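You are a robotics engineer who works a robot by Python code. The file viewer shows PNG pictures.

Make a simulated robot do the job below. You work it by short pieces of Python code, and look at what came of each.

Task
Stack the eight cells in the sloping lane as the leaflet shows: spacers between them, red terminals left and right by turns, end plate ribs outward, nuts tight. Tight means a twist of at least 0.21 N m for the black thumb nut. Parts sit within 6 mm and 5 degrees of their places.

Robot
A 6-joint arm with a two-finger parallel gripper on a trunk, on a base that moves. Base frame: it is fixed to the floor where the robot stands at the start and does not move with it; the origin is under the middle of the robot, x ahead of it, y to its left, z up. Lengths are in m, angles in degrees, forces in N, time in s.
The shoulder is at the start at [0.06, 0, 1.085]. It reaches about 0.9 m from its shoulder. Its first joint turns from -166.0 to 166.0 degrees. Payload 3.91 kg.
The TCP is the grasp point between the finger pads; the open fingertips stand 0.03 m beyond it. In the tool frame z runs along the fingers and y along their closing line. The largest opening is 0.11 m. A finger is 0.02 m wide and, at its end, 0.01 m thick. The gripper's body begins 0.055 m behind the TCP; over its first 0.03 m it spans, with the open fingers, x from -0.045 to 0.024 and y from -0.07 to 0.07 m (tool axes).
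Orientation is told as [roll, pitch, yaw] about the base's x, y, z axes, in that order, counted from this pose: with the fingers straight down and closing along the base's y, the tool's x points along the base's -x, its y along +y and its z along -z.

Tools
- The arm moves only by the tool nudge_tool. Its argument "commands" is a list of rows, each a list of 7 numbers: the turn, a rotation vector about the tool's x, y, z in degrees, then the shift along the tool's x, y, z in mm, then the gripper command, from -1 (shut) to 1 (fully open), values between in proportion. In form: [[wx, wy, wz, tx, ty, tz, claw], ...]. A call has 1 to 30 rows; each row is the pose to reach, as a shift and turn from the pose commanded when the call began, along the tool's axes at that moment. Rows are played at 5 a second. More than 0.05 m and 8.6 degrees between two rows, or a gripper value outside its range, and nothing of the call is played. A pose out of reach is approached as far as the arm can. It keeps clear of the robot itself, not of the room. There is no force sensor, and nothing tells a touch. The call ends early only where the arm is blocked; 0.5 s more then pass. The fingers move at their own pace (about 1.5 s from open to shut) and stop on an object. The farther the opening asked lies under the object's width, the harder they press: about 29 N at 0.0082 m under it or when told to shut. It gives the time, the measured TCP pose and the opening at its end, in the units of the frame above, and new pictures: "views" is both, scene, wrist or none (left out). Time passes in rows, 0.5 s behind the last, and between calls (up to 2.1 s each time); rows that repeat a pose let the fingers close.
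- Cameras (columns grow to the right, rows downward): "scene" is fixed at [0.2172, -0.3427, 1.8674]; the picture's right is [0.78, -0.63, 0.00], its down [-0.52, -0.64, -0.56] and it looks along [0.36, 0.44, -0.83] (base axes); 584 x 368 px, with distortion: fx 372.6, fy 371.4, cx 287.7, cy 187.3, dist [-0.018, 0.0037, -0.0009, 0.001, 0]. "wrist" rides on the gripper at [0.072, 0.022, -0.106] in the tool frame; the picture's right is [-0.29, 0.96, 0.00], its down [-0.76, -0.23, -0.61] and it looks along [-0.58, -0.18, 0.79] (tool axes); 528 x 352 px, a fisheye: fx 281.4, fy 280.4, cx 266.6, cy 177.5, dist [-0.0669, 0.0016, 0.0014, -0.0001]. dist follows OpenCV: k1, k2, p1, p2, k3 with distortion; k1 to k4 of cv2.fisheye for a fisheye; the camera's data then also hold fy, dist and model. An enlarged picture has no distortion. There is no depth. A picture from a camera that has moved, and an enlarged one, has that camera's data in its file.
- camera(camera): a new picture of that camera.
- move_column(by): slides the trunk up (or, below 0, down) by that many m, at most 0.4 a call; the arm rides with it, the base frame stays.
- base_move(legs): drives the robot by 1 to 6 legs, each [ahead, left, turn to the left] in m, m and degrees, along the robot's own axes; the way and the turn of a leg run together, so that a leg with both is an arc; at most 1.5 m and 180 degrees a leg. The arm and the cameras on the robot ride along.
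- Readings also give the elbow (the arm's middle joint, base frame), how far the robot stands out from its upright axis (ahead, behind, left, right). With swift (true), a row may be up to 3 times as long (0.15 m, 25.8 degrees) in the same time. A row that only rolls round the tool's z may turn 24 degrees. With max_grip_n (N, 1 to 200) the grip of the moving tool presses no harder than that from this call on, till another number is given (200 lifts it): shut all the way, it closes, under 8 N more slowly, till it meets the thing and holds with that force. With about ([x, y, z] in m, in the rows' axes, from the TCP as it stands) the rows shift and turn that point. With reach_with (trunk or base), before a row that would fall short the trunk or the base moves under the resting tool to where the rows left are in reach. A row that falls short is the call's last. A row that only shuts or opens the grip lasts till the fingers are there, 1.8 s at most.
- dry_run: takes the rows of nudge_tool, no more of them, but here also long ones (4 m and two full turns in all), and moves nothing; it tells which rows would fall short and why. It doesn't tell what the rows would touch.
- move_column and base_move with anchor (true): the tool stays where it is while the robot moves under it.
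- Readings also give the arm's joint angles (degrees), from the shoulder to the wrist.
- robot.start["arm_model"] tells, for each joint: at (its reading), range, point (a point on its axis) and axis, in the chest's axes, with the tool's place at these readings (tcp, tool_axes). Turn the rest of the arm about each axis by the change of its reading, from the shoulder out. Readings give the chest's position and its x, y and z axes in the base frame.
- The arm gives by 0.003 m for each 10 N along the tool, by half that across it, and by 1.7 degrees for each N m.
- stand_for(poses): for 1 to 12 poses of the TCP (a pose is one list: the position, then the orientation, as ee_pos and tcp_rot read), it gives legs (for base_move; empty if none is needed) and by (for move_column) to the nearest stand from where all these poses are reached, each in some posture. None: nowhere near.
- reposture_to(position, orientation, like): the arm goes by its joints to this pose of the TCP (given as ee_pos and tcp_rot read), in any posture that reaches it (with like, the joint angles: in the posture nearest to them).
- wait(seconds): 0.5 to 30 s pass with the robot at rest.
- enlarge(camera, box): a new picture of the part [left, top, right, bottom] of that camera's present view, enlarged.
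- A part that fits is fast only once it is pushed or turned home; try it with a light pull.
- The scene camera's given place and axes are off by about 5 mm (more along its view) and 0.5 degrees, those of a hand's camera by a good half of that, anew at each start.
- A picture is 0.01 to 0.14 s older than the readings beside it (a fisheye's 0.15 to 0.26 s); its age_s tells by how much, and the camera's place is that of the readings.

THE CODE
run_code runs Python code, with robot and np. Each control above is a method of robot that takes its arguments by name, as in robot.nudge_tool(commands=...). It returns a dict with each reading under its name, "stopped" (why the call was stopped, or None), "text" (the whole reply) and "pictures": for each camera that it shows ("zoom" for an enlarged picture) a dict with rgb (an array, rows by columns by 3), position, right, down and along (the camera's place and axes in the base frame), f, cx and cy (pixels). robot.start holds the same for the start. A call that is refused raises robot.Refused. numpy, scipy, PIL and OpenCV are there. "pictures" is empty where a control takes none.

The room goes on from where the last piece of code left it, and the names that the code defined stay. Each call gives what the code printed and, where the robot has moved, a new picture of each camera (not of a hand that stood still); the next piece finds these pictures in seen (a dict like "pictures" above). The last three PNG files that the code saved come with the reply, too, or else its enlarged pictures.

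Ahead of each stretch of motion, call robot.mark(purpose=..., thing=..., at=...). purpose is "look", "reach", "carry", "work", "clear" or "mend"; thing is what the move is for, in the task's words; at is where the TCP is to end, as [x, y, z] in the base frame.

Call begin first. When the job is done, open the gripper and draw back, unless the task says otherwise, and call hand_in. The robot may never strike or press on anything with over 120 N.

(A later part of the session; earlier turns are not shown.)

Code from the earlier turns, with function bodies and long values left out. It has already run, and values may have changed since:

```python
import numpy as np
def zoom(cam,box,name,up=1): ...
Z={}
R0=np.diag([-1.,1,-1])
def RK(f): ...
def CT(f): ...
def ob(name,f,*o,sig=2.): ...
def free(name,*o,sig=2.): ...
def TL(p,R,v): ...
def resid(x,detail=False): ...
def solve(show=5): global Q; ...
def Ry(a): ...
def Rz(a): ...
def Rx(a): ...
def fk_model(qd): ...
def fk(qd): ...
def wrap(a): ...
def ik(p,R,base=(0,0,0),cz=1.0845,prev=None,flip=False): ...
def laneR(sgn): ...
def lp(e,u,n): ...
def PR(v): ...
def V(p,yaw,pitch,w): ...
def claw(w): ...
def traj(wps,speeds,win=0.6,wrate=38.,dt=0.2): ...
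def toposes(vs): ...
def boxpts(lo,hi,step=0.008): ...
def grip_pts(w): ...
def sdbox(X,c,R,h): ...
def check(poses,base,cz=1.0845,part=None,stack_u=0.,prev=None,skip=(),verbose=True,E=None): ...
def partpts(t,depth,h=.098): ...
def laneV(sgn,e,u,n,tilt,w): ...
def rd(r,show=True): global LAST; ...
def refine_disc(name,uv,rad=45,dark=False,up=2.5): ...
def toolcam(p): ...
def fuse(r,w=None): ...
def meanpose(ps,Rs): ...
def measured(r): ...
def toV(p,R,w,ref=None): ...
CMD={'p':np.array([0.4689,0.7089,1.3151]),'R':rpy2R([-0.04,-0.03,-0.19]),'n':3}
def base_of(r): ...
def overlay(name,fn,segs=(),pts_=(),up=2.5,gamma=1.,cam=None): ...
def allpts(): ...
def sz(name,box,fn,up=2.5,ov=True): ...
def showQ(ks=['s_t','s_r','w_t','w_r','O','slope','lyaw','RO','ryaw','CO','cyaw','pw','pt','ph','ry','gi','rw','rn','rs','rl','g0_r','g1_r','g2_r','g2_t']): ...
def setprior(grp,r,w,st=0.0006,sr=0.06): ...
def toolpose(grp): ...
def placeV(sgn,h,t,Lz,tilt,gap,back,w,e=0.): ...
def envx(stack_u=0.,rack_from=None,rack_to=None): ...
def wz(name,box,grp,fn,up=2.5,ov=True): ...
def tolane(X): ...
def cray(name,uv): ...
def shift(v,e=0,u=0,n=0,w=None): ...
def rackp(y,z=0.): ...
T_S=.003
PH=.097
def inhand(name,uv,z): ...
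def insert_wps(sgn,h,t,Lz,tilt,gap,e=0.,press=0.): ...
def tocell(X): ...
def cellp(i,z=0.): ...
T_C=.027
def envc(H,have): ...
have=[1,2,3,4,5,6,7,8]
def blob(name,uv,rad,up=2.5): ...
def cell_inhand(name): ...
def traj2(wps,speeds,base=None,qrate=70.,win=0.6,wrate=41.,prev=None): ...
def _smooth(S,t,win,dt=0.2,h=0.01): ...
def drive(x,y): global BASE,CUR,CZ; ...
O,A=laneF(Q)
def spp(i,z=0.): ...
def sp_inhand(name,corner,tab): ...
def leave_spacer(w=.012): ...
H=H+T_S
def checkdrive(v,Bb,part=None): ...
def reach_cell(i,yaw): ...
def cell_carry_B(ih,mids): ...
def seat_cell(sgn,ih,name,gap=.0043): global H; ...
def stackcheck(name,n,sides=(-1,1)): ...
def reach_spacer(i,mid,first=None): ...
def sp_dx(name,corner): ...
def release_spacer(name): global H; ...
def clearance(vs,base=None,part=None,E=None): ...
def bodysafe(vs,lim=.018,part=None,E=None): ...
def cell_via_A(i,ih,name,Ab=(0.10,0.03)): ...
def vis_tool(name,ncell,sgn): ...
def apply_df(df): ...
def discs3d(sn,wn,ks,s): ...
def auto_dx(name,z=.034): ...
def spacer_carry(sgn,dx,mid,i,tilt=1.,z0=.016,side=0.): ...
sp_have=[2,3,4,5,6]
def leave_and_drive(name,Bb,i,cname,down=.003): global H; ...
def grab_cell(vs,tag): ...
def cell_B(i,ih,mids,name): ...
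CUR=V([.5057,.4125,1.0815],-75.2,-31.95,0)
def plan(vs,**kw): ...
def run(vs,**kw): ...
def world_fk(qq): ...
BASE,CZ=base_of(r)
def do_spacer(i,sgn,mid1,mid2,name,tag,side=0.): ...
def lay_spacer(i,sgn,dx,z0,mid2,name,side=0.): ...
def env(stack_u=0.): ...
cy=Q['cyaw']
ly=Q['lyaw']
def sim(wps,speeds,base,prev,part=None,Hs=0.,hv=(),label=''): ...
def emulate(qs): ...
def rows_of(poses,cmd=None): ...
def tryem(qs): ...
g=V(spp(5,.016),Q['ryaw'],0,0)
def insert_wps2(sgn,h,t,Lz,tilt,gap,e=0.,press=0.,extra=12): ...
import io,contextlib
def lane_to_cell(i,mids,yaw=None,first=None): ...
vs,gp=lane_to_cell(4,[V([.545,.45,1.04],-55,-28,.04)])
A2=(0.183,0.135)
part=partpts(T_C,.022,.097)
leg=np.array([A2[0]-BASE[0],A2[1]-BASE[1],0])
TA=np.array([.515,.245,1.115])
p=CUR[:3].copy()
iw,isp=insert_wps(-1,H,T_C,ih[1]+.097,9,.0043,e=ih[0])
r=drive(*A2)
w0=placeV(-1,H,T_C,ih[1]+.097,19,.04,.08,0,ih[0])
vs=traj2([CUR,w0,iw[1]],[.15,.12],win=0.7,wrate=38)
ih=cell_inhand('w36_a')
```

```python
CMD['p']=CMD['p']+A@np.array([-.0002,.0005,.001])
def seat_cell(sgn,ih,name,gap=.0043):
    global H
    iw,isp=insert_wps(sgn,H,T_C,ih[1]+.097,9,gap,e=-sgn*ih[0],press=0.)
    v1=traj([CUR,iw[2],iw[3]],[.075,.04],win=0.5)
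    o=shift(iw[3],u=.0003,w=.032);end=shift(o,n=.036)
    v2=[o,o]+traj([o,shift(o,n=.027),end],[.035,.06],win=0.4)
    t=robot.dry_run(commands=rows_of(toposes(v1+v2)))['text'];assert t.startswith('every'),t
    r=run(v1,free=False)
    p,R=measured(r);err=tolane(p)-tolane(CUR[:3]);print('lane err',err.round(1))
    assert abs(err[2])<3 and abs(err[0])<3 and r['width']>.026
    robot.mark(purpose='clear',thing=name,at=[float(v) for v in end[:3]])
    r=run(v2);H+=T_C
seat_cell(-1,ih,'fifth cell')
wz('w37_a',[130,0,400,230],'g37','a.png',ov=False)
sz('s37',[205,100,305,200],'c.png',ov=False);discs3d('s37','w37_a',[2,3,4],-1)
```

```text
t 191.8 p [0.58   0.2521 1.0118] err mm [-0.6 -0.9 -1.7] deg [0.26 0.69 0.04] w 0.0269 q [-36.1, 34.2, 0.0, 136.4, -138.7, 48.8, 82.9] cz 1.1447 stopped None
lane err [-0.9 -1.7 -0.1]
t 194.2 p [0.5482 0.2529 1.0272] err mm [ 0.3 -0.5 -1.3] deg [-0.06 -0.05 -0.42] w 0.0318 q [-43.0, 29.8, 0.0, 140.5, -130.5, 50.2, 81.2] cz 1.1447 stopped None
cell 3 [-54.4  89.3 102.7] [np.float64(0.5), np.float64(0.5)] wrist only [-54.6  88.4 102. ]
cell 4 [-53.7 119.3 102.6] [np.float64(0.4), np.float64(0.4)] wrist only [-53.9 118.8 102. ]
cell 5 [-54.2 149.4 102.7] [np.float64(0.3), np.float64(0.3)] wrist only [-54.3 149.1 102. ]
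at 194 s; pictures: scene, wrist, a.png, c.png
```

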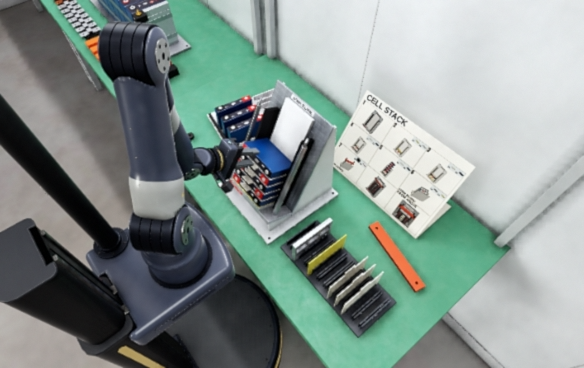

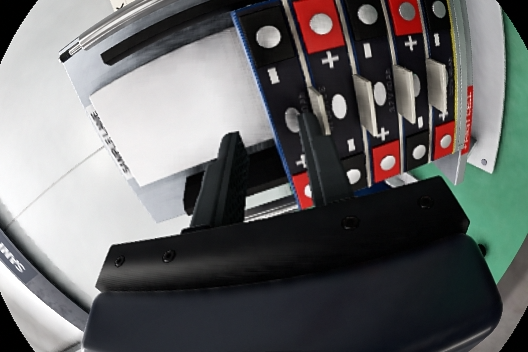

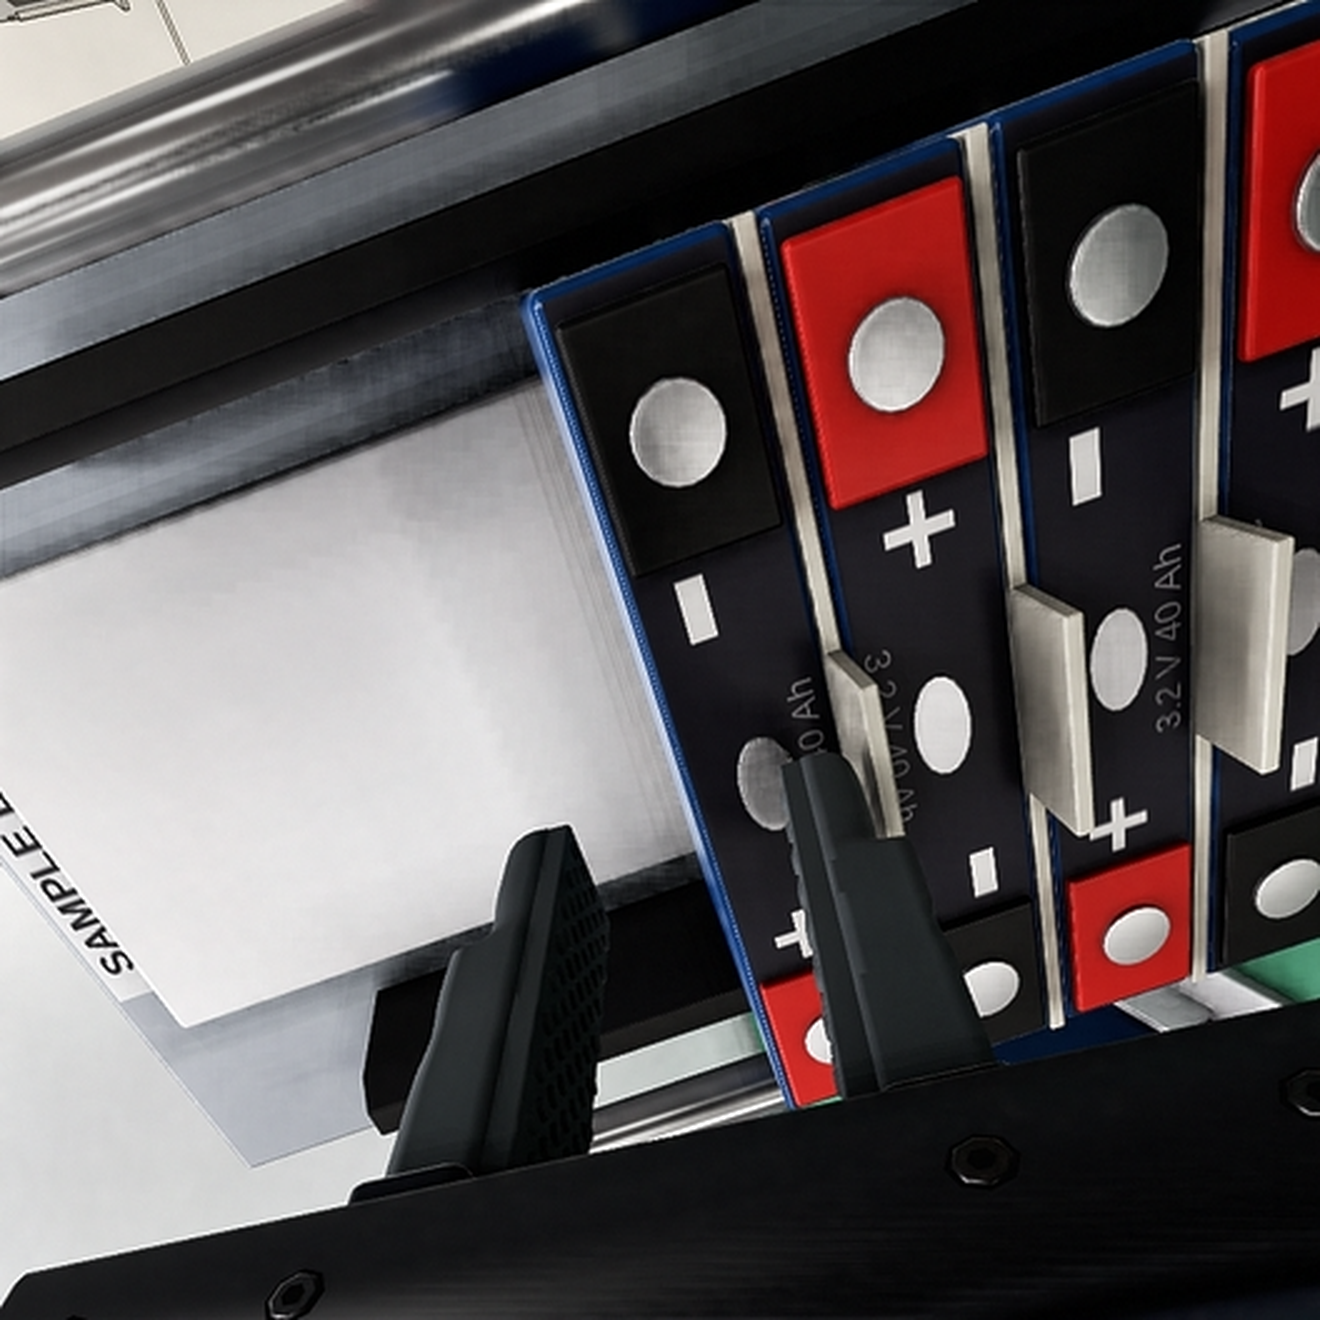

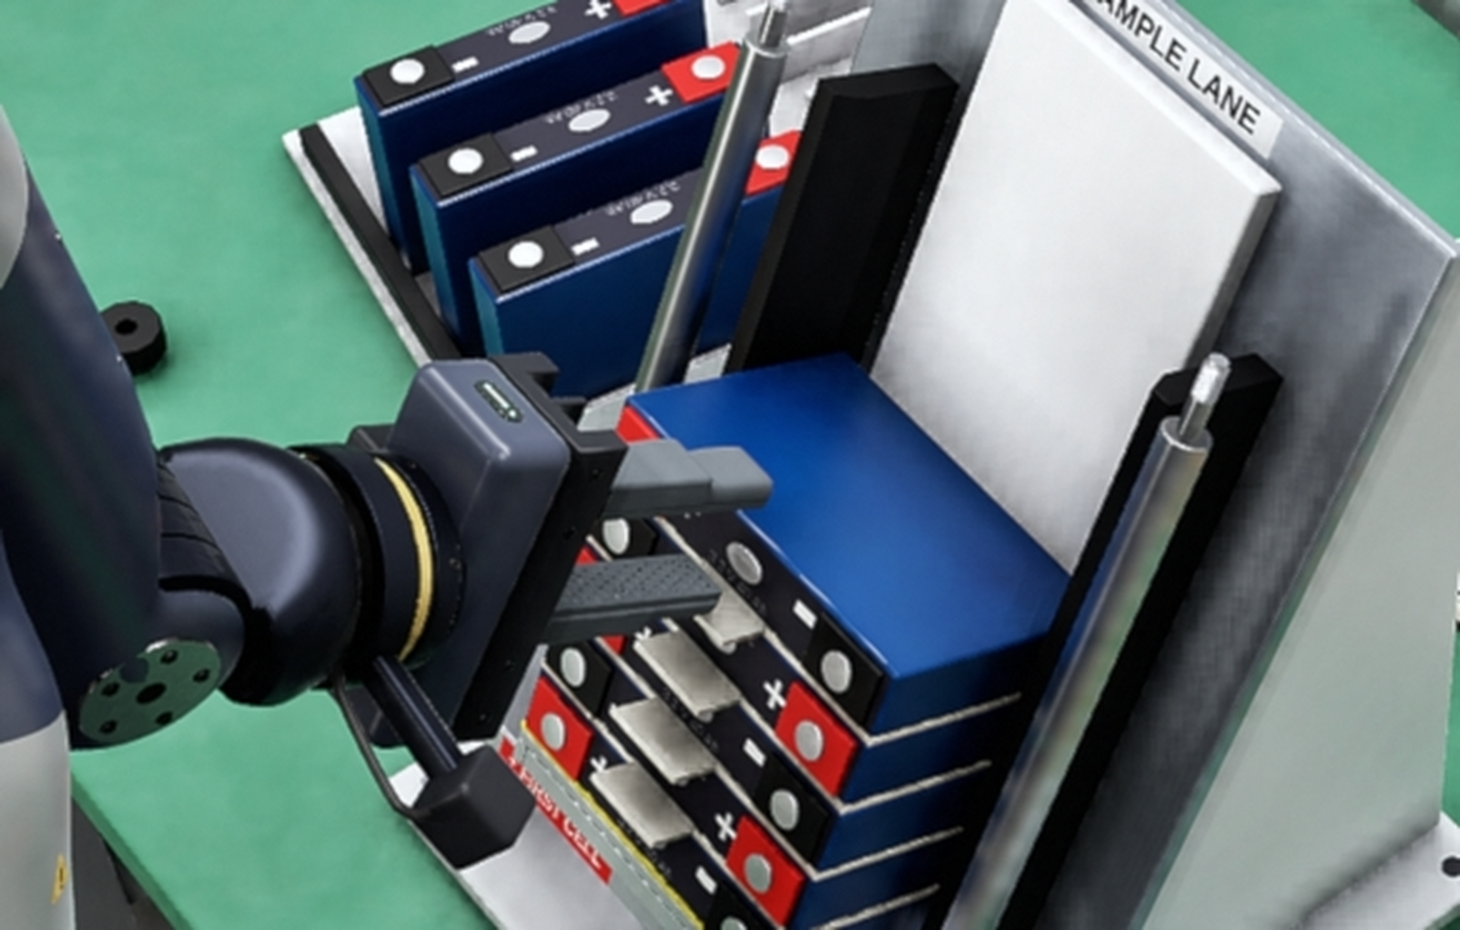

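```python
import inspect
from PIL import Image
r=robot.camera(camera='scene');Image.fromarray(r['pictures']['scene']['rgb']).resize((1168,736),Image.BICUBIC).save('s.png')
r=robot.camera(camera='wrist');Image.fromarray(r['pictures']['wrist']['rgb']).resize((1056,704),Image.BICUBIC).save('w.png')
print(spp(5),spp(4),spp(3),Q['ryaw'],cellp(3),cellp(2),cellp(1))
```

```text
[ 0.5938 -0.2078  0.8829] [ 0.5942 -0.1778  0.8829] [ 0.5947 -0.1478  0.8829] -0.8080381889910583 [0.7273 0.616  0.8689] [0.7171 0.5589 0.8689] [0.7069 0.5018 0.8689]
at 194 s; pictures: s.png, w.png
```

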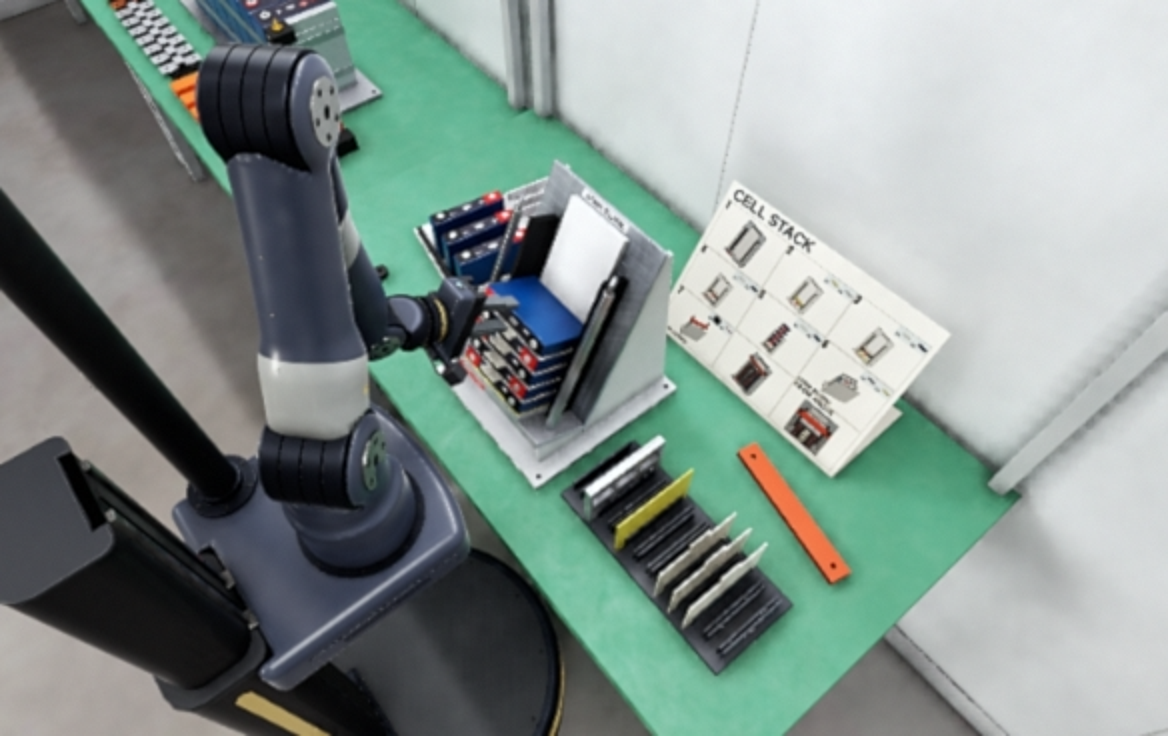

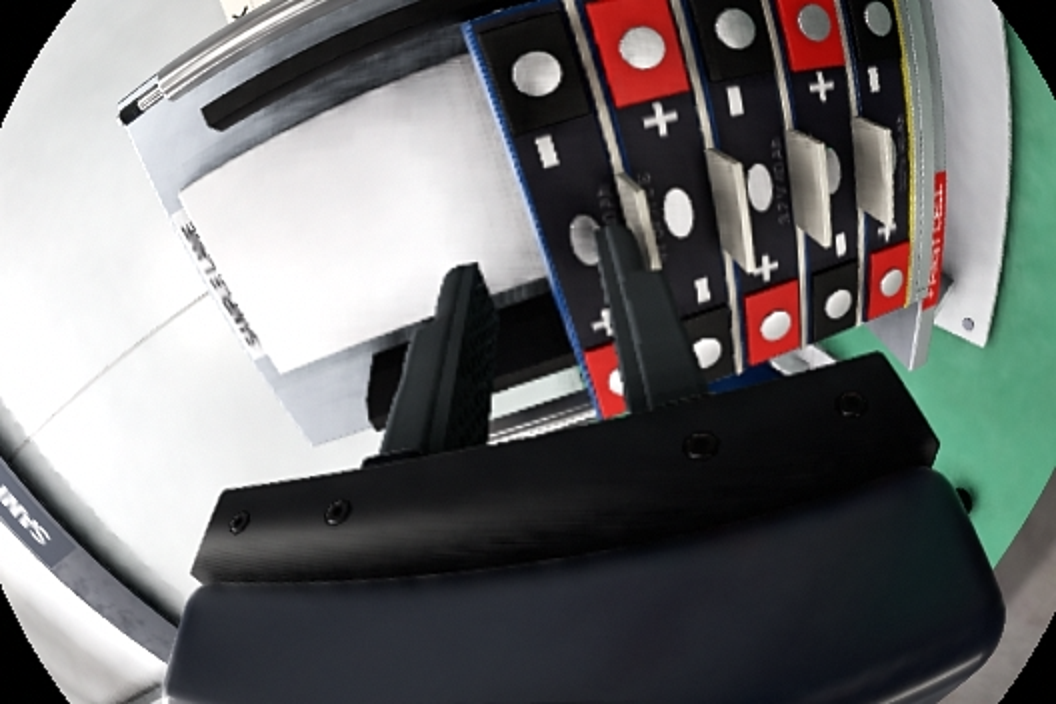

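```python
p=zoom('scene',[328,85,480,240],'l1.png',2.5)
p=zoom('scene',[380,180,440,235],'l2.png',2)
p=zoom('scene',[332,140,402,205],'l3.png',2)
print(p['rgb'].shape)
```

```text
(372, 584, 3)
at 194 s; pictures: l1.png, l2.png, l3.png
```

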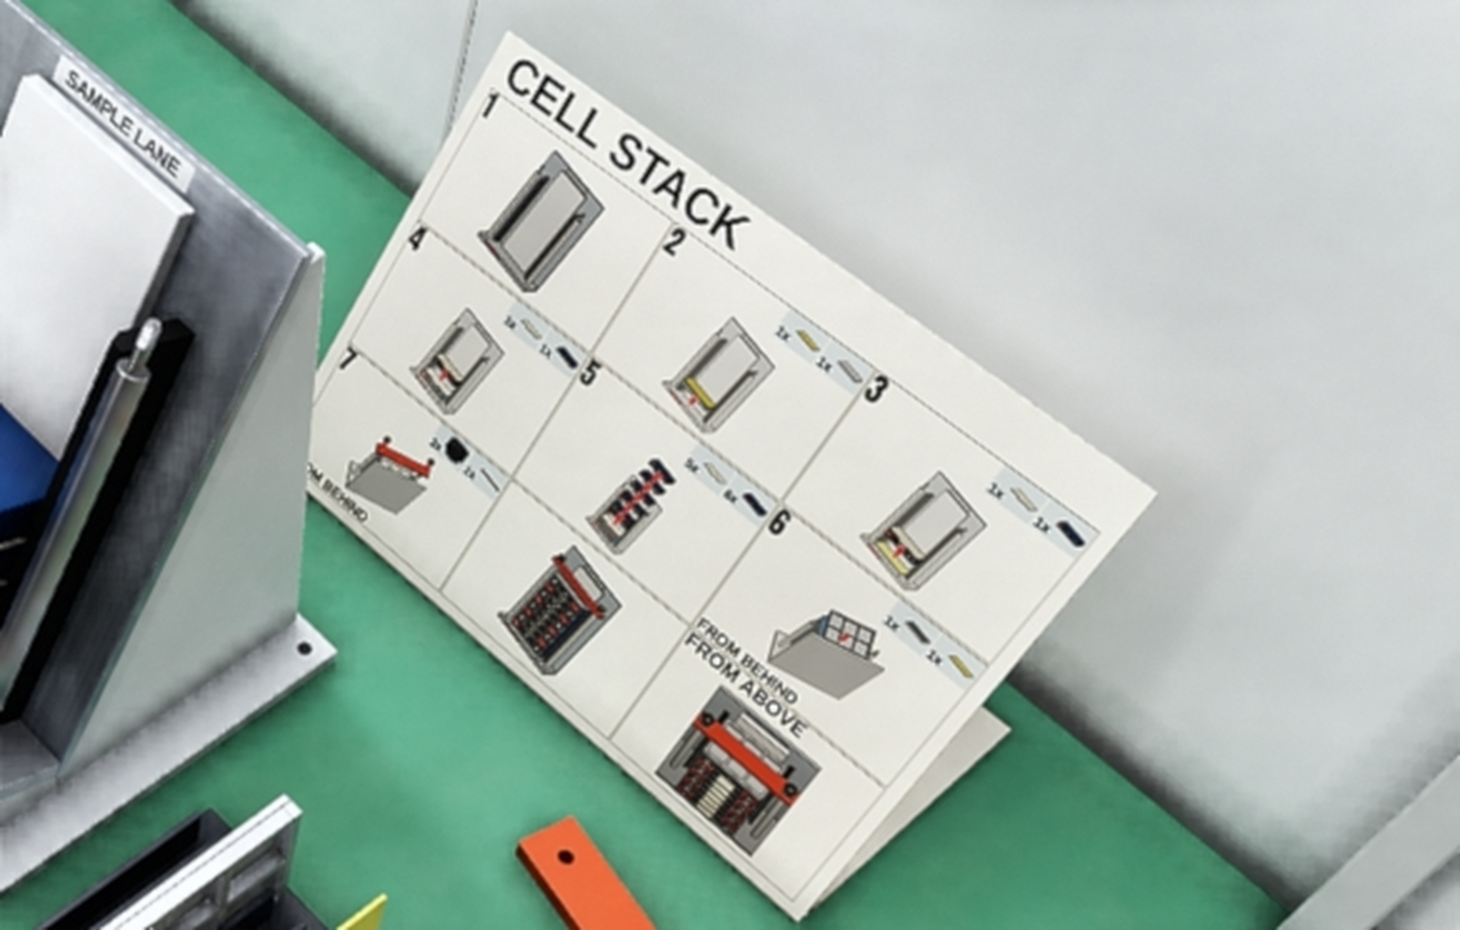

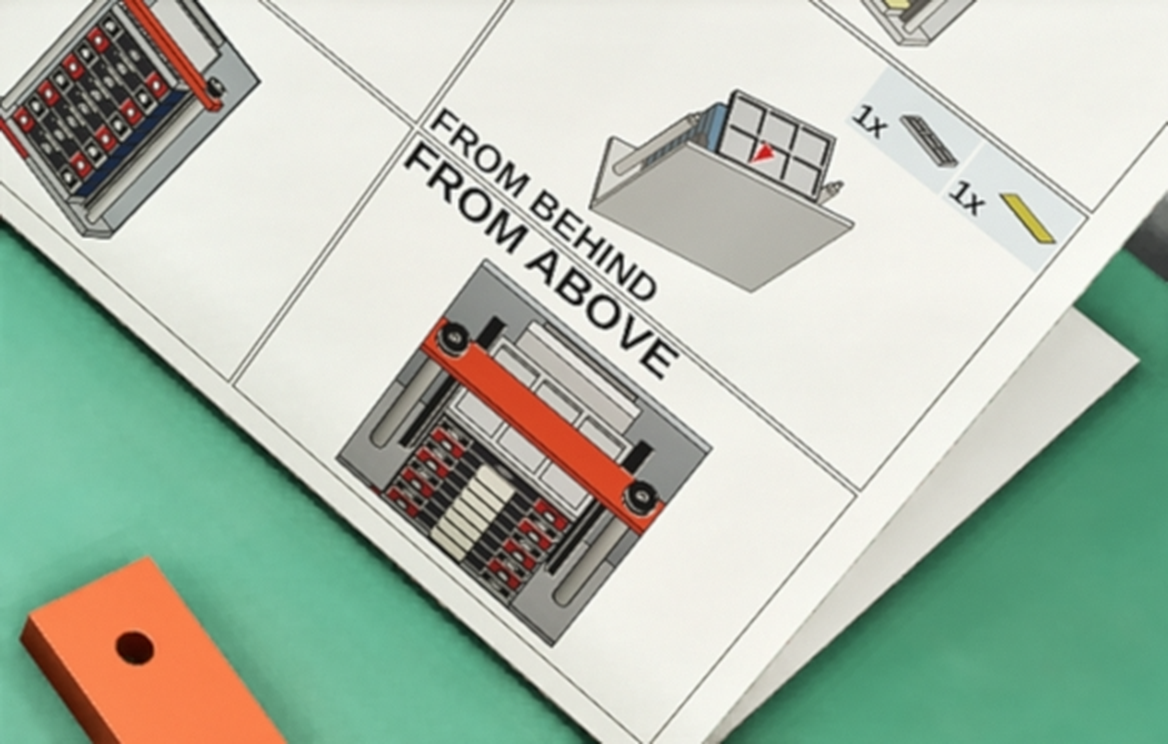

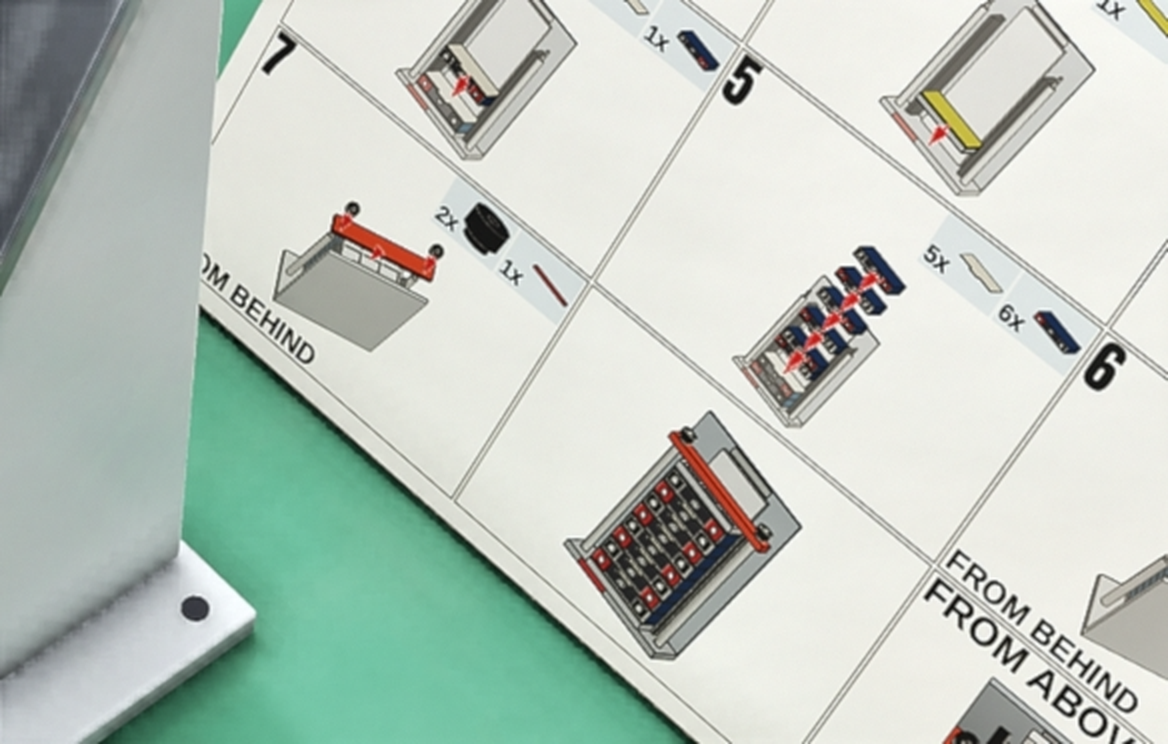

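```python
def addp(v,dp=0,dy=0):
    o=np.array(v,float).copy();o[4]+=dp;o[3]+=dy;return o
def rackE(skip=None):
    E=envc(H,have);Rr=Rz(Q['ryaw']);E.pop('rack',None)
    for j in sp_have:
        if j!=skip:
            E['s%d'%j]=(spp(j,-.0665),Rr,np.array([.074,.0015,.0485]));E['t%d'%j]=(spp(j,-.009),Rr,np.array([.018,.0015,.009]))
    if skip!='y2' and 'y2' in rack_left: E['y2']=(rackp(-.11,-.0485),Rr,np.array([.074,.0015,.0485]))
    if skip!='ep2' and 'ep2' in rack_left: E['ep2']=(rackp(-.042,-.0485),Rr,np.array([.074,.007,.0485]))
    return E
rack_left=['y2','ep2']
def reach_rack(gp,first,mids,wo=.016,skip=None):
    ry=Q['ryaw'];sg=np.sign(CUR[3]-ry)
    vs=traj2([CUR,first]+mids+[V(gp+[-.012,.02,.075],ry+3*sg,sg,wo),V(gp+[0,0,.04],ry,0,wo),V(gp,ry,0,wo)],[.13]+[.23]*len(mids)+[.23,.15,.08])
    E=rackE(skip);qs=plan(vs,E=E);bodysafe(vs,E=E)
    c=vs[-1].copy();c[5]=0
    return vs+[vs[-1],c],qs
gp=spp(5,.016)
first=addp(shift(CUR,u=.025,n=.015,w=.026),-7,-2)
vs,qs=reach_rack(gp,first,[V([.53,.05,1.09],50,22,.02)],skip=5)
print(qs.round(0))
# carry
def rack_carry(start,mids,iw,isp,part,skip,prev=None,up=.13):
    p=start[:3].copy();yaw=start[3]
    vs=traj2([start,V(p+[0,0,.04],yaw,0,0),V(p+[-.03,0,up],yaw,0,0)]+mids+iw,[.13,.22]+[.23]*len(mids)+[.23]+isp,prev=prev)
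    E=rackE(skip)
    q=check(toposes(vs),BASE,CZ,prev=np.array(LAST['joint angles'],float) if prev is None else prev,part=part,E=E)
    return vs,q,E
for ex in(12,16):
    iw,isp=insert_wps2(-1,H,T_S,.016+.115,1,.002,press=-.0003,extra=ex)
    v2,q2,E=rack_carry(vs[-1],[V([.50,.05,1.13],50,22,0)],iw,isp,partpts(T_S,.03-.016-.018,PH),5,prev=qs[-1])
    print(emulate(q2))
print(q2.round(0))
```

```text
rows 22 qmin [ -43.    1.    0.   82. -130.   26.  -47.] qmax [ 44.  56.   0. 141.   0.  49.  80.] dqmax [ 9.  7.  0.  8. 13.  8. 14.]
  near: {'fingers/stack': (np.float64(14.2), 0), 'fingers/tabs': (np.float64(-0.8), 0), 'fingers/t4': (np.float64(10.5), 19), 'fingers/s4': (np.float64(11.2), 21)}
[[ -43.   29.    0.  141. -130.   49.   80.]
 [ -43.   24.    0.  140. -125.   43.   73.]
 [ -41.   17.    0.  138. -113.   36.   60.]
 [ -37.   12.    0.  138. -100.   31.   46.]
 [ -31.    8.    0.  137.  -87.   28.   31.]
 [ -25.    5.    0.  136.  -74.   26.   17.]
 [ -19.    3.    0.  135.  -61.   26.    3.]
 [ -12.    2.    0.  133.  -48.   27.  -12.]
 [  -4.    1.    0.  131.  -35.   29.  -26.]
 [   5.    2.    0.  128.  -24.   32.  -39.]
 [  13.    6.    0.  124.  -19.   34.  -45.]
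 [  20.   13.    0.  119.  -16.   34.  -46.]
 [  27.   20.    0.  114.  -13.   35.  -47.]
 [  32.   27.    0.  108.   -9.   38.  -47.]
 [  37.   33.    0.  101.   -6.   41.  -47.]
 [  41.   40.    0.   93.   -3.   44.  -46.]
 [  43.   46.    0.   87.   -1.   47.  -45.]
 [  44.   50.    0.   83.   -0.   46.  -44.]
 [  44.   53.    0.   82.   -0.   45.  -43.]
 [  44.   55.    0.   82.    0.   43.  -43.]
 [  44.   56.    0.   82.    0.   42.  -43.]
 [  44.   56.    0.   82.    0.   42.  -43.]]
rows 27 qmin [ -50.  -13.    0.   82. -135.   37.  -53.] qmax [ 46.  56.   0. 143.   0.  65.  90.] dqmax [11.  8.  0.  8. 13.  5. 14.]
  near: {'fingers/s4': (np.float64(19.3), 0), 'fingers/t4': (np.float64(18.5), 0), 'part/table': (np.float64(8.7), 0), 'part/s4': (np.float64(27.0), 0), 'part/t4': (np.float64(22.1), 4), 'part/rod-1': (np.float64(22.9), 21), 'part/stack': (np.float64(2.0), 26), 'part/tabs': (np.float64(2.0), 26), 'part/rod1': (np.float64(22.9), 23), 'part/rail1': (np.float64(2.0), 23), 'part/rail-1': (np.float64(2.0), 21), 'fingers/tabs': (np.float64(-4.7), 26), 'fingers/stack': (np.float64(0.5), 26), 'part/floor': (np.float64(0.3), 26), 'part/back': (np.float64(10.3), 26), 'part/gusset': (np.float64(20.3), 26), 'part/gusset2': (np.float64(23.3), 26)}
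every row is in reach
rows 27 qmin [ -47.  -13.    0.   82. -135.   35.  -53.] qmax [ 46.  56.   0. 143.   0.  65.  90.] dqmax [11.  7.  0.  8. 13.  6. 14.]
  near: {'fingers/s4': (np.float64(19.3), 0), 'fingers/t4': (np.float64(18.5), 0), 'part/table': (np.float64(8.7), 0), 'part/s4': (np.float64(27.0), 0), 'part/t4': (np.float64(21.9), 4), 'part/rod-1': (np.float64(22.9), 23), 'part/stack': (np.float64(2.0), 26), 'part/tabs': (np.float64(2.0), 26), 'part/rail1': (np.float64(2.0), 26), 'part/rod1': (np.float64(22.9), 26), 'part/rail-1': (np.float64(2.0), 23), 'fingers/tabs': (np.float64(-4.7), 26), 'fingers/stack': (np.float64(0.5), 26), 'part/floor': (np.float64(0.3), 26), 'part/back': (np.float64(10.3), 26), 'part/gusset': (np.float64(20.3), 26), 'part/gusset2': (np.float64(23.3), 26)}
every row is in reach
[[  44.   56.    0.   82.    0.   42.  -43.]
 [  44.   54.    0.   82.    0.   44.  -43.]
 [  45.   50.    0.   83.    0.   47.  -44.]
 [  46.   45.    0.   84.   -0.   51.  -45.]
 [  46.   39.    0.   86.   -0.   54.  -46.]
 [  44.   33.    0.   92.   -2.   52.  -48.]
 [  40.   26.    0.  100.   -5.   49.  -50.]
 [  36.   19.    0.  107.   -7.   46.  -52.]
 [  30.   12.    0.  114.   -9.   44.  -53.]
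 [  24.    5.    0.  119.  -12.   43.  -53.]
 [  17.   -3.    0.  123.  -14.   43.  -52.]
 [   8.   -9.    0.  127.  -17.   43.  -48.]
 [  -3.  -12.    0.  130.  -23.   41.  -40.]
 [ -14.  -13.    0.  132.  -32.   39.  -29.]
 [ -25.  -12.    0.  134.  -42.   37.  -17.]
 [ -34.  -10.    0.  136.  -54.   36.   -4.]
 [ -42.   -7.    0.  137.  -67.   35.    9.]
 [ -46.   -3.    0.  138.  -80.   35.   23.]
 [ -47.    2.    0.  140.  -93.   35.   37.]
 [ -47.    8.    0.  141. -105.   38.   52.]
 [ -47.   15.    0.  142. -116.   43.   65.]
 [ -46.   22.    0.  143. -124.   49.   75.]
 [ -46.   29.    0.  142. -129.   55.   82.]
 [ -45.   34.    0.  142. -133.   60.   86.]
 [ -44.   37.    0.  141. -134.   63.   89.]
 [ -44.   39.    0.  141. -135.   65.   90.]
 [ -44.   39.    0.  141. -135.   65.   90.]]
at 194 s; pictures: scene, wrist
```

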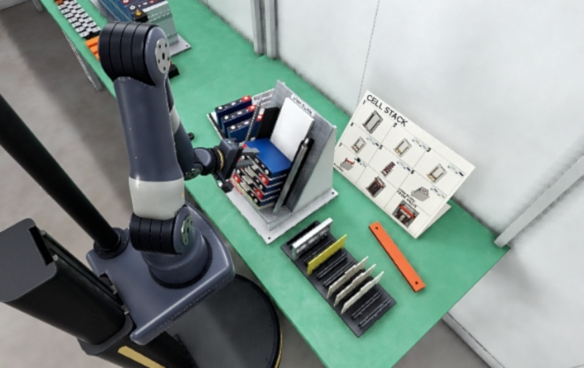

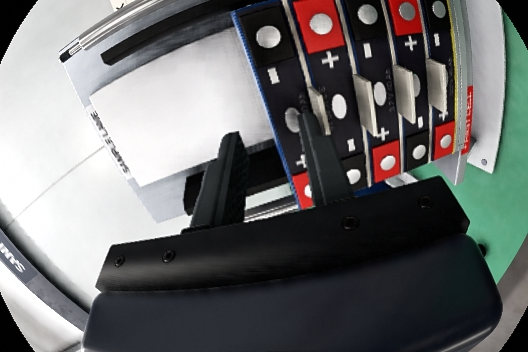

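```python
def grab_spacer(vs,gp,name,tag):
    robot.mark(purpose='reach',thing=name,at=[float(v) for v in gp])
    r=run(vs,free=False);assert .001<r['width']<.0035
    z0=.016+float(np.clip(.6*(measured(r)[0][2]-gp[2]),-.001,.0015))
    wz('w'+tag,[170,0,340,230],'g'+tag,'t.png',ov=False);dx=auto_dx('w'+tag)-.0003
    assert abs(dx)<.003
    return dx,z0
print([k for k in Z.keys()][-8:])
dx,z0=grab_spacer(vs,gp,'spacer 5','38');print(dx,z0)
```

```text
['w33', 'w34_a', 's34', 'w35', 's35', 'w36_a', 'w37_a', 's37']
t 199.2 p [ 0.5924 -0.2092  0.8981] err mm [-1.4 -1.4 -0.8] deg [ 0.01  0.05 -0.21] w 0.002 q [44.4, 56.0, 0.0, 82.1, -0.1, 41.9, -43.2] cz 1.1447 stopped None
edge ends at 72.7 levels 237.0 109.0
-0.0013999999999996984 0.015545059971063998
at 199 s; pictures: scene, wrist, t.png
```

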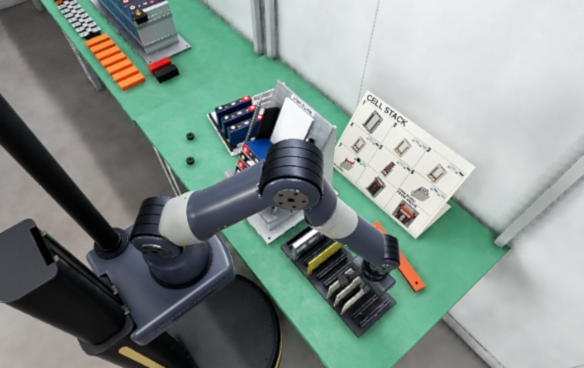

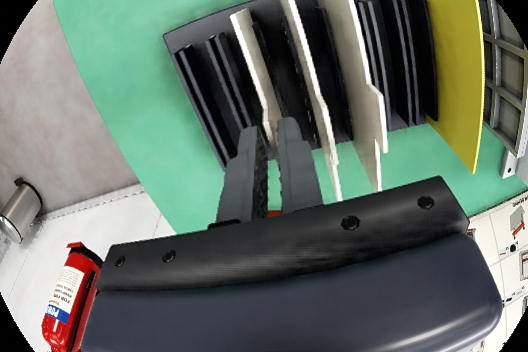

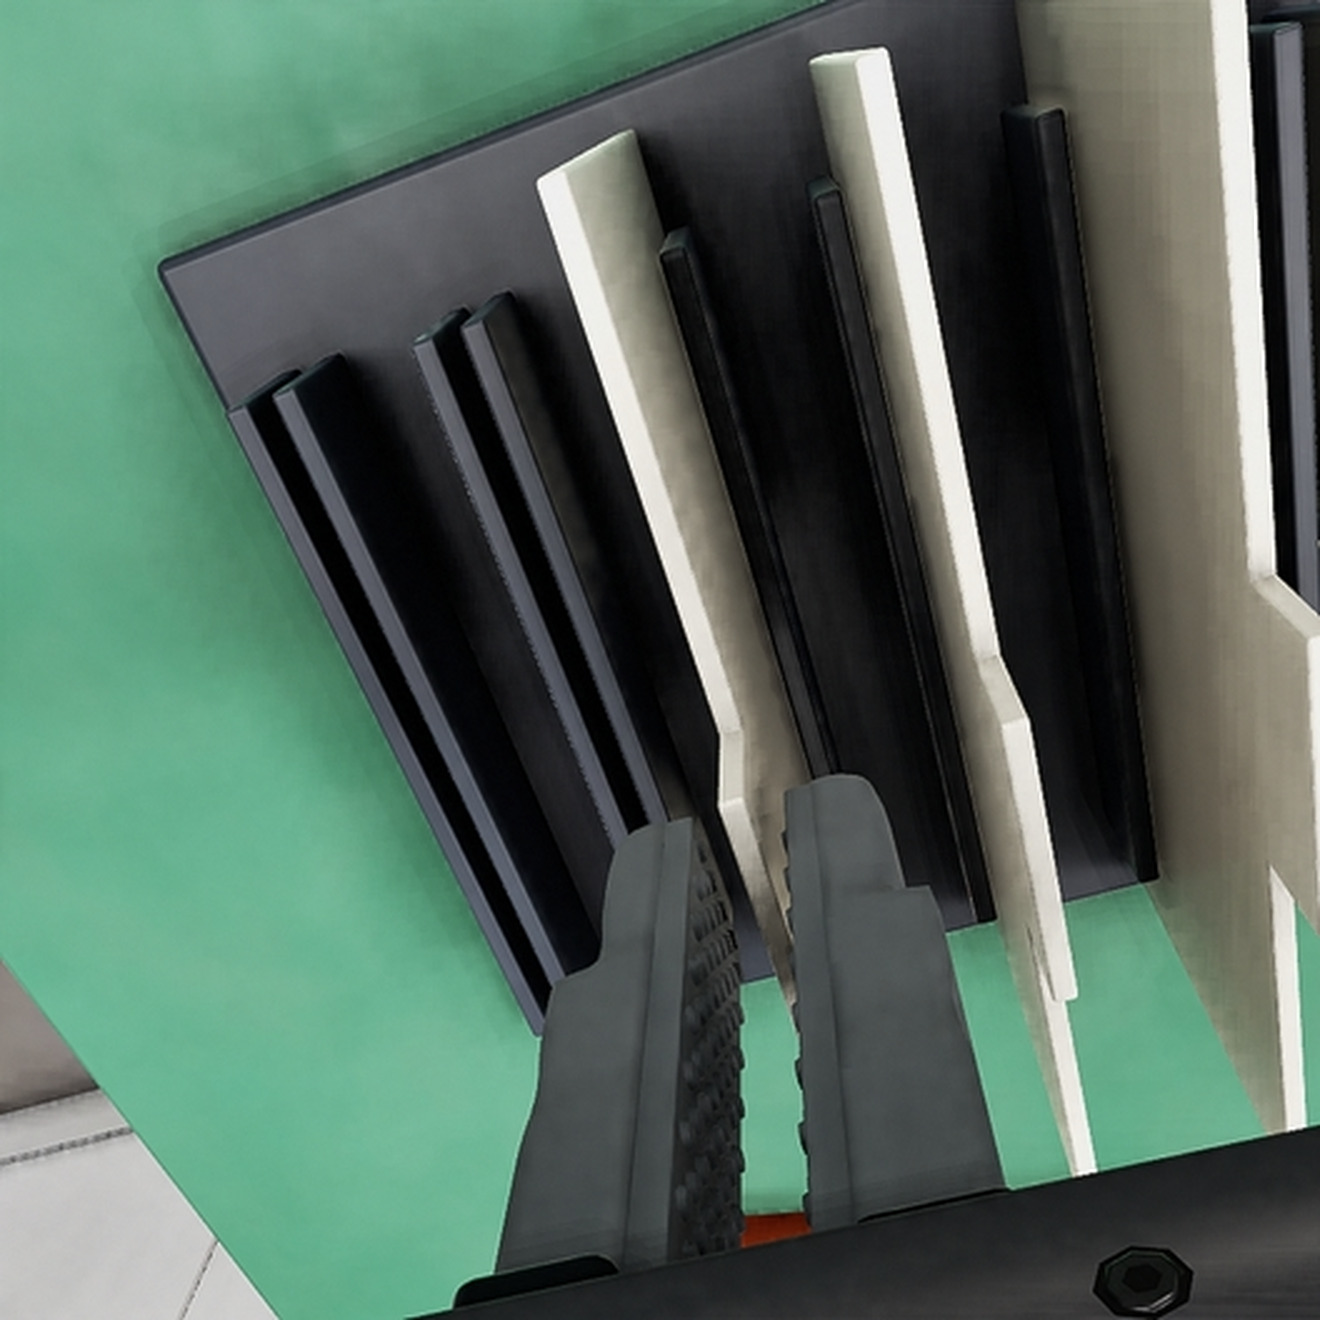

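```python
print(list(Z.keys()))
ks=[k for k in Z if k.startswith('w') and Z[k]['rgb'].shape==Z['w38']['rgb'].shape and abs(Z[k]['f']-Z['w38']['f'])<1]
print(ks)
ims=[Z[k]['rgb'] for k in ks[-3:]]
Image.fromarray(np.hstack(ims)).save('cmp.png')
print(LAST['text'])
```

```text
['cells', 'lane_lo', 'lane_hi', 'rack1', 'rack2', 'nuts', 'w_lane', 'w_rack', 'w_cells', 'grip', 'rodL', 'rodR', 'wfL', 'wfR', 'lane_mid', 'w1_cells', 'w1_lane', 'w1_nuts', 'w1_fL', 'w1_fR', 't_fL', 't_fR', 'w2_ep', 'w2_sp', 'w2_lane', 'w3_ep', 'w3_lane', 'w3_sp', 'w4_a', 's4', 'w4_b', 'w4_c', 'w5_a', 's5', 'w6_a', 's6', 'w7_a', 'w8_a', 's8', 'w9_a', 's9', 'w10_a', 'w11_a', 'w12_a', 's12', 'w12_b', 'w13_a', 's13', 'w14_a', 's14', 'w15_a', 'w16_a', 's16', 's17', 'w17_a', 'w18_a', 's18', 'w19_a', 's19', 'w20_a', 's20', 'w21_a', 'w22_a', 's22', 'w23_a', 's23', 'w24_a', 's24', 'w25_a', 's25', 'w26_a', 'w26_b', 'w27_a', 's27', 's28', 'w29', 'w30_a', 's30', 'w31_a', 'w32_a', 's32', 'w33', 'w34_a', 's34', 'w35', 's35', 'w36_a', 'w37_a', 's37', 'w38']
['w3_ep', 'w7_a', 'w15_a', 'w21_a', 'w26_a', 'w33', 'w38']
time_s: 199.2
ee_pos: [0.5923, -0.2086, 0.8976]
tcp_rot: [0.0, 0.0, -0.9]
width: 0.002
joint angles: [44.4, 56.0, 0.0, 82.1, -0.1, 41.9, -43.2]
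elbow: [0.4448, -0.0696, 1.3739]
joints allow a turn about the tool's z of: [210.0, -130.0]
trunk travel left (down, up): [-0.585, 0.005]
robot x, y, heading: [0.1801, 0.1296, 0.1]
stands out: [0.468, 0.296, 0.296, 0.4]
chest position: [0.184, 0.131, 1.1447]
chest axes: [[1.0, 0.0016, -0.0007], [-0.0016, 1.0, 0.0004], [0.0007, -0.0004, 1.0]]
at 199 s; pictures: cmp.png
```

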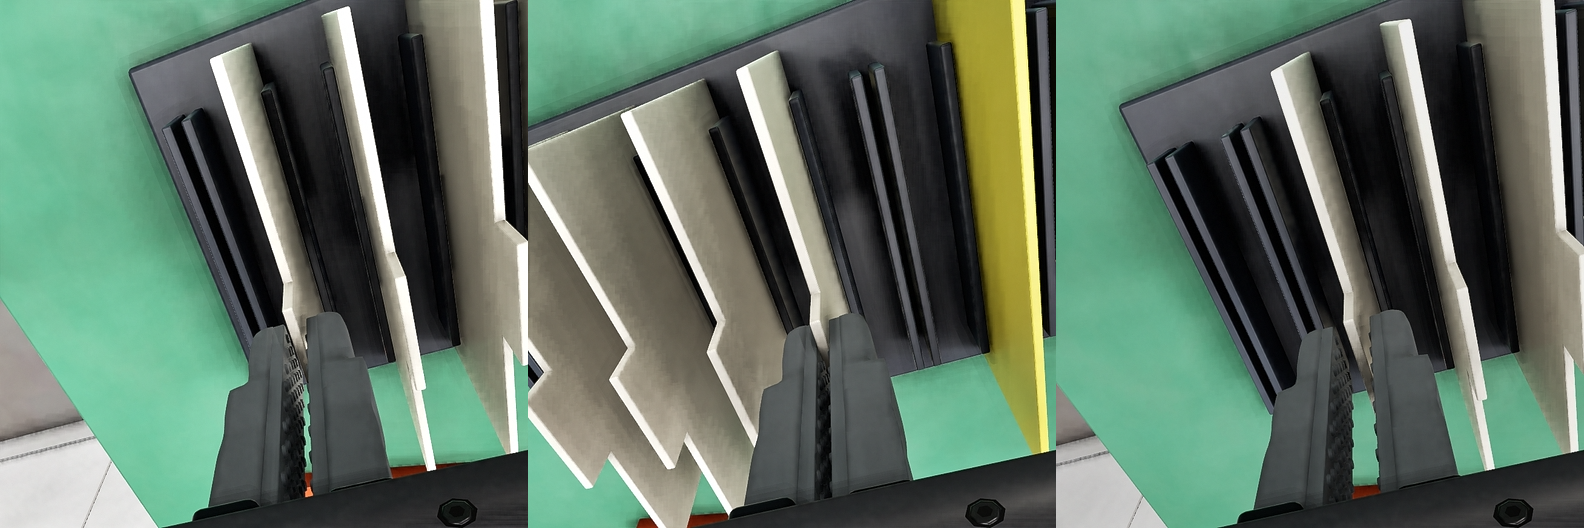

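```python
p=wz('w38',[170,0,340,230],'g38','t.png',ov=False);print(p.keys(),p.get('age_s'));dx=auto_dx('w38')-.0003;print(dx)
```

```text
dict_keys(['position', 'right', 'down', 'along', 'f', 'cx', 'cy', 'age_s', 'rgb', 'cam', 'grp']) 0.251
edge ends at 72.7 levels 254.0 118.0
-0.0013999999999996984
at 199 s; pictures: t.png
```

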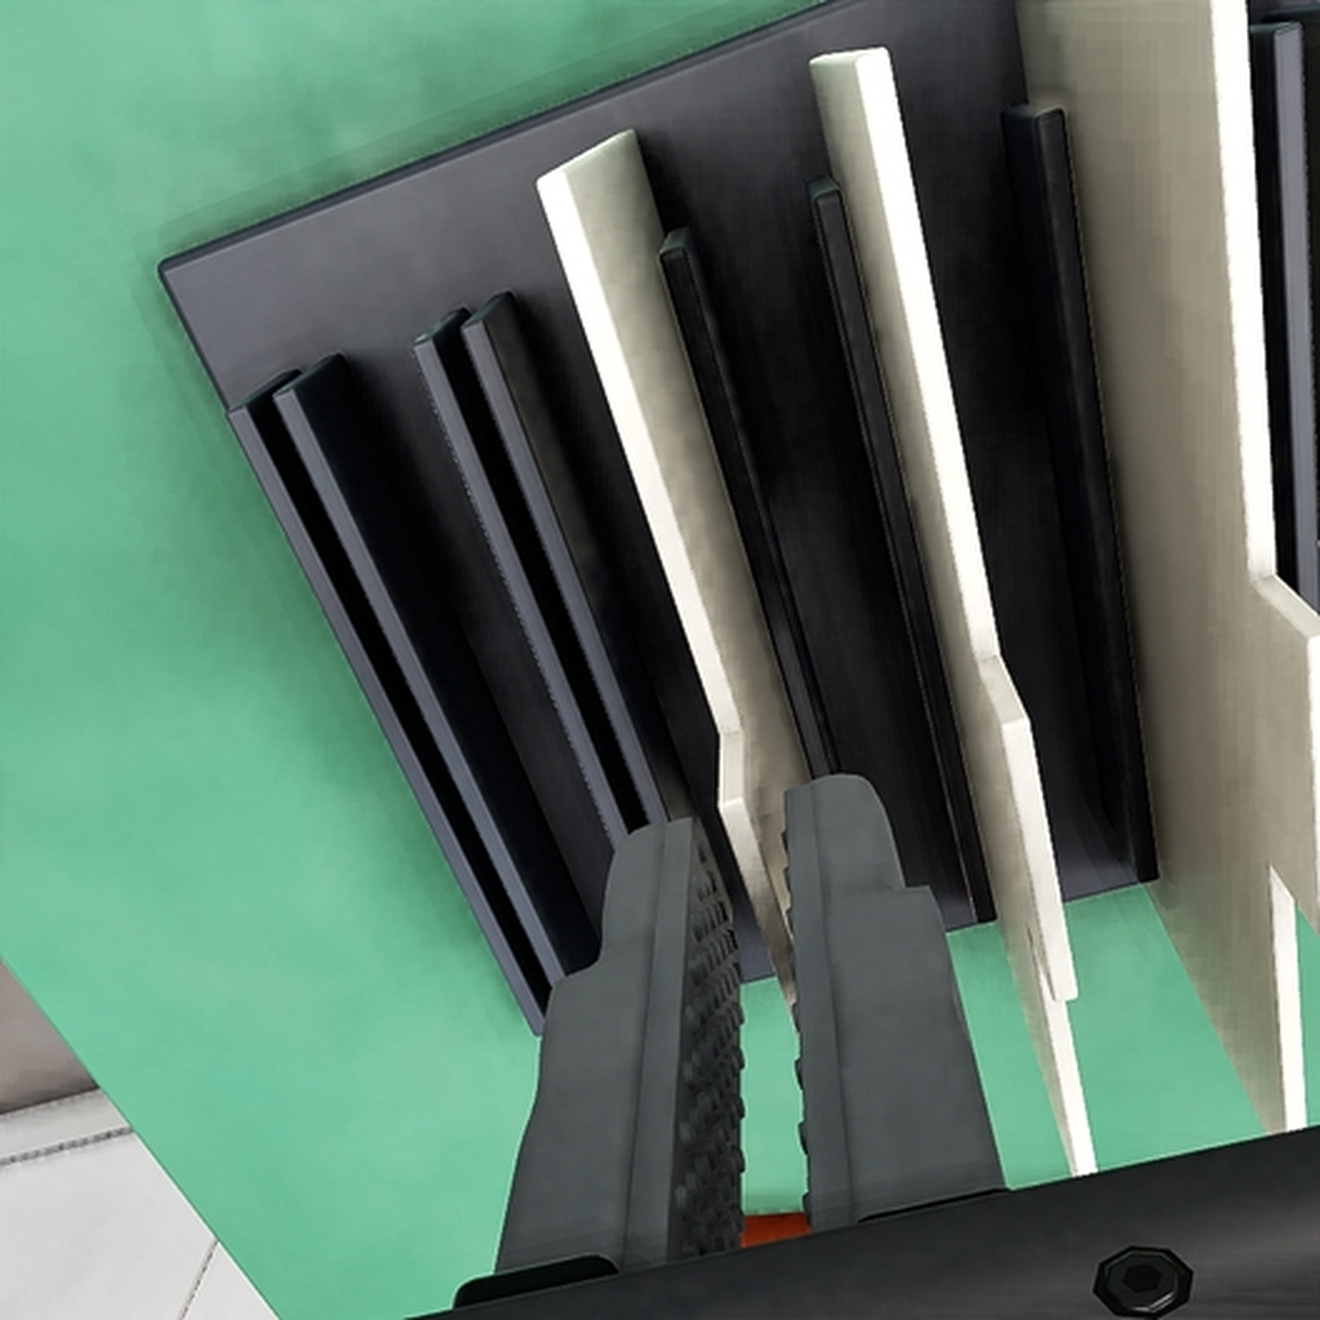

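```python
def lay_spacer2(i,dx,z0,mids,name,extra=12):
    iw,isp=insert_wps2(-1,H,T_S,z0+.115,1,.002,e=dx,press=-.0003,extra=extra)
    part=partpts(T_S,.03-z0-.018,PH)
    vs,q,E=rack_carry(CUR,mids,iw,isp,part,i)
    plan(vs,part=part,E=E,verbose=False);bodysafe(vs,part=part,E=E);sp_have.remove(i)
    robot.mark(purpose='carry',thing=name,at=[float(v) for v in vs[-1][:3]])
    r=run(vs,free=False);print('lane err',(tolane(measured(r)[0])-tolane(CUR[:3])).round(1))
lay_spacer2(5,dx,z0,[V([.50,.05,1.13],50,22,0)],'spacer 5')
wz('w39_a',[130,0,400,230],'g39','w.png',ov=False);sz('s39',[205,100,305,200],'s.png',ov=False)
```

```text
rows 27 qmin [ -50.  -13.    0.   82. -135.   36.  -52.] qmax [ 46.  56.   0. 143.  -0.  65.  90.] dqmax [11.  8.  0.  8. 13.  5. 14.]
  near: {'fingers/s4': (np.float64(19.3), 0), 'fingers/t4': (np.float64(18.5), 0), 'part/table': (np.float64(9.1), 0), 'part/s4': (np.float64(27.0), 0), 'part/t4': (np.float64(22.2), 4), 'part/rod-1': (np.float64(21.5), 25), 'part/stack': (np.float64(2.0), 26), 'part/tabs': (np.float64(2.0), 26), 'part/rod1': (np.float64(24.3), 22), 'part/rail1': (np.float64(3.4), 26), 'part/rail-1': (np.float64(0.6), 25), 'fingers/tabs': (np.float64(-4.7), 26), 'fingers/stack': (np.float64(0.0), 26), 'part/floor': (np.float64(0.3), 26), 'part/back': (np.float64(10.3), 26), 'part/gusset': (np.float64(20.3), 26), 'part/gusset2': (np.float64(23.3), 26)}
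t 204.9 p [0.5559 0.2507 1.0217] err mm [-1.1 -0.3 -1. ] deg [ 0.35 -0.15 -0.16] w 0.002 q [-43.6, 39.5, 0.0, 141.0, -135.8, 65.3, 90.8] cz 1.1448 stopped None
lane err [-0.3 -1.3  0.6]
at 205 s; pictures: scene, wrist, w.png, s.png
```

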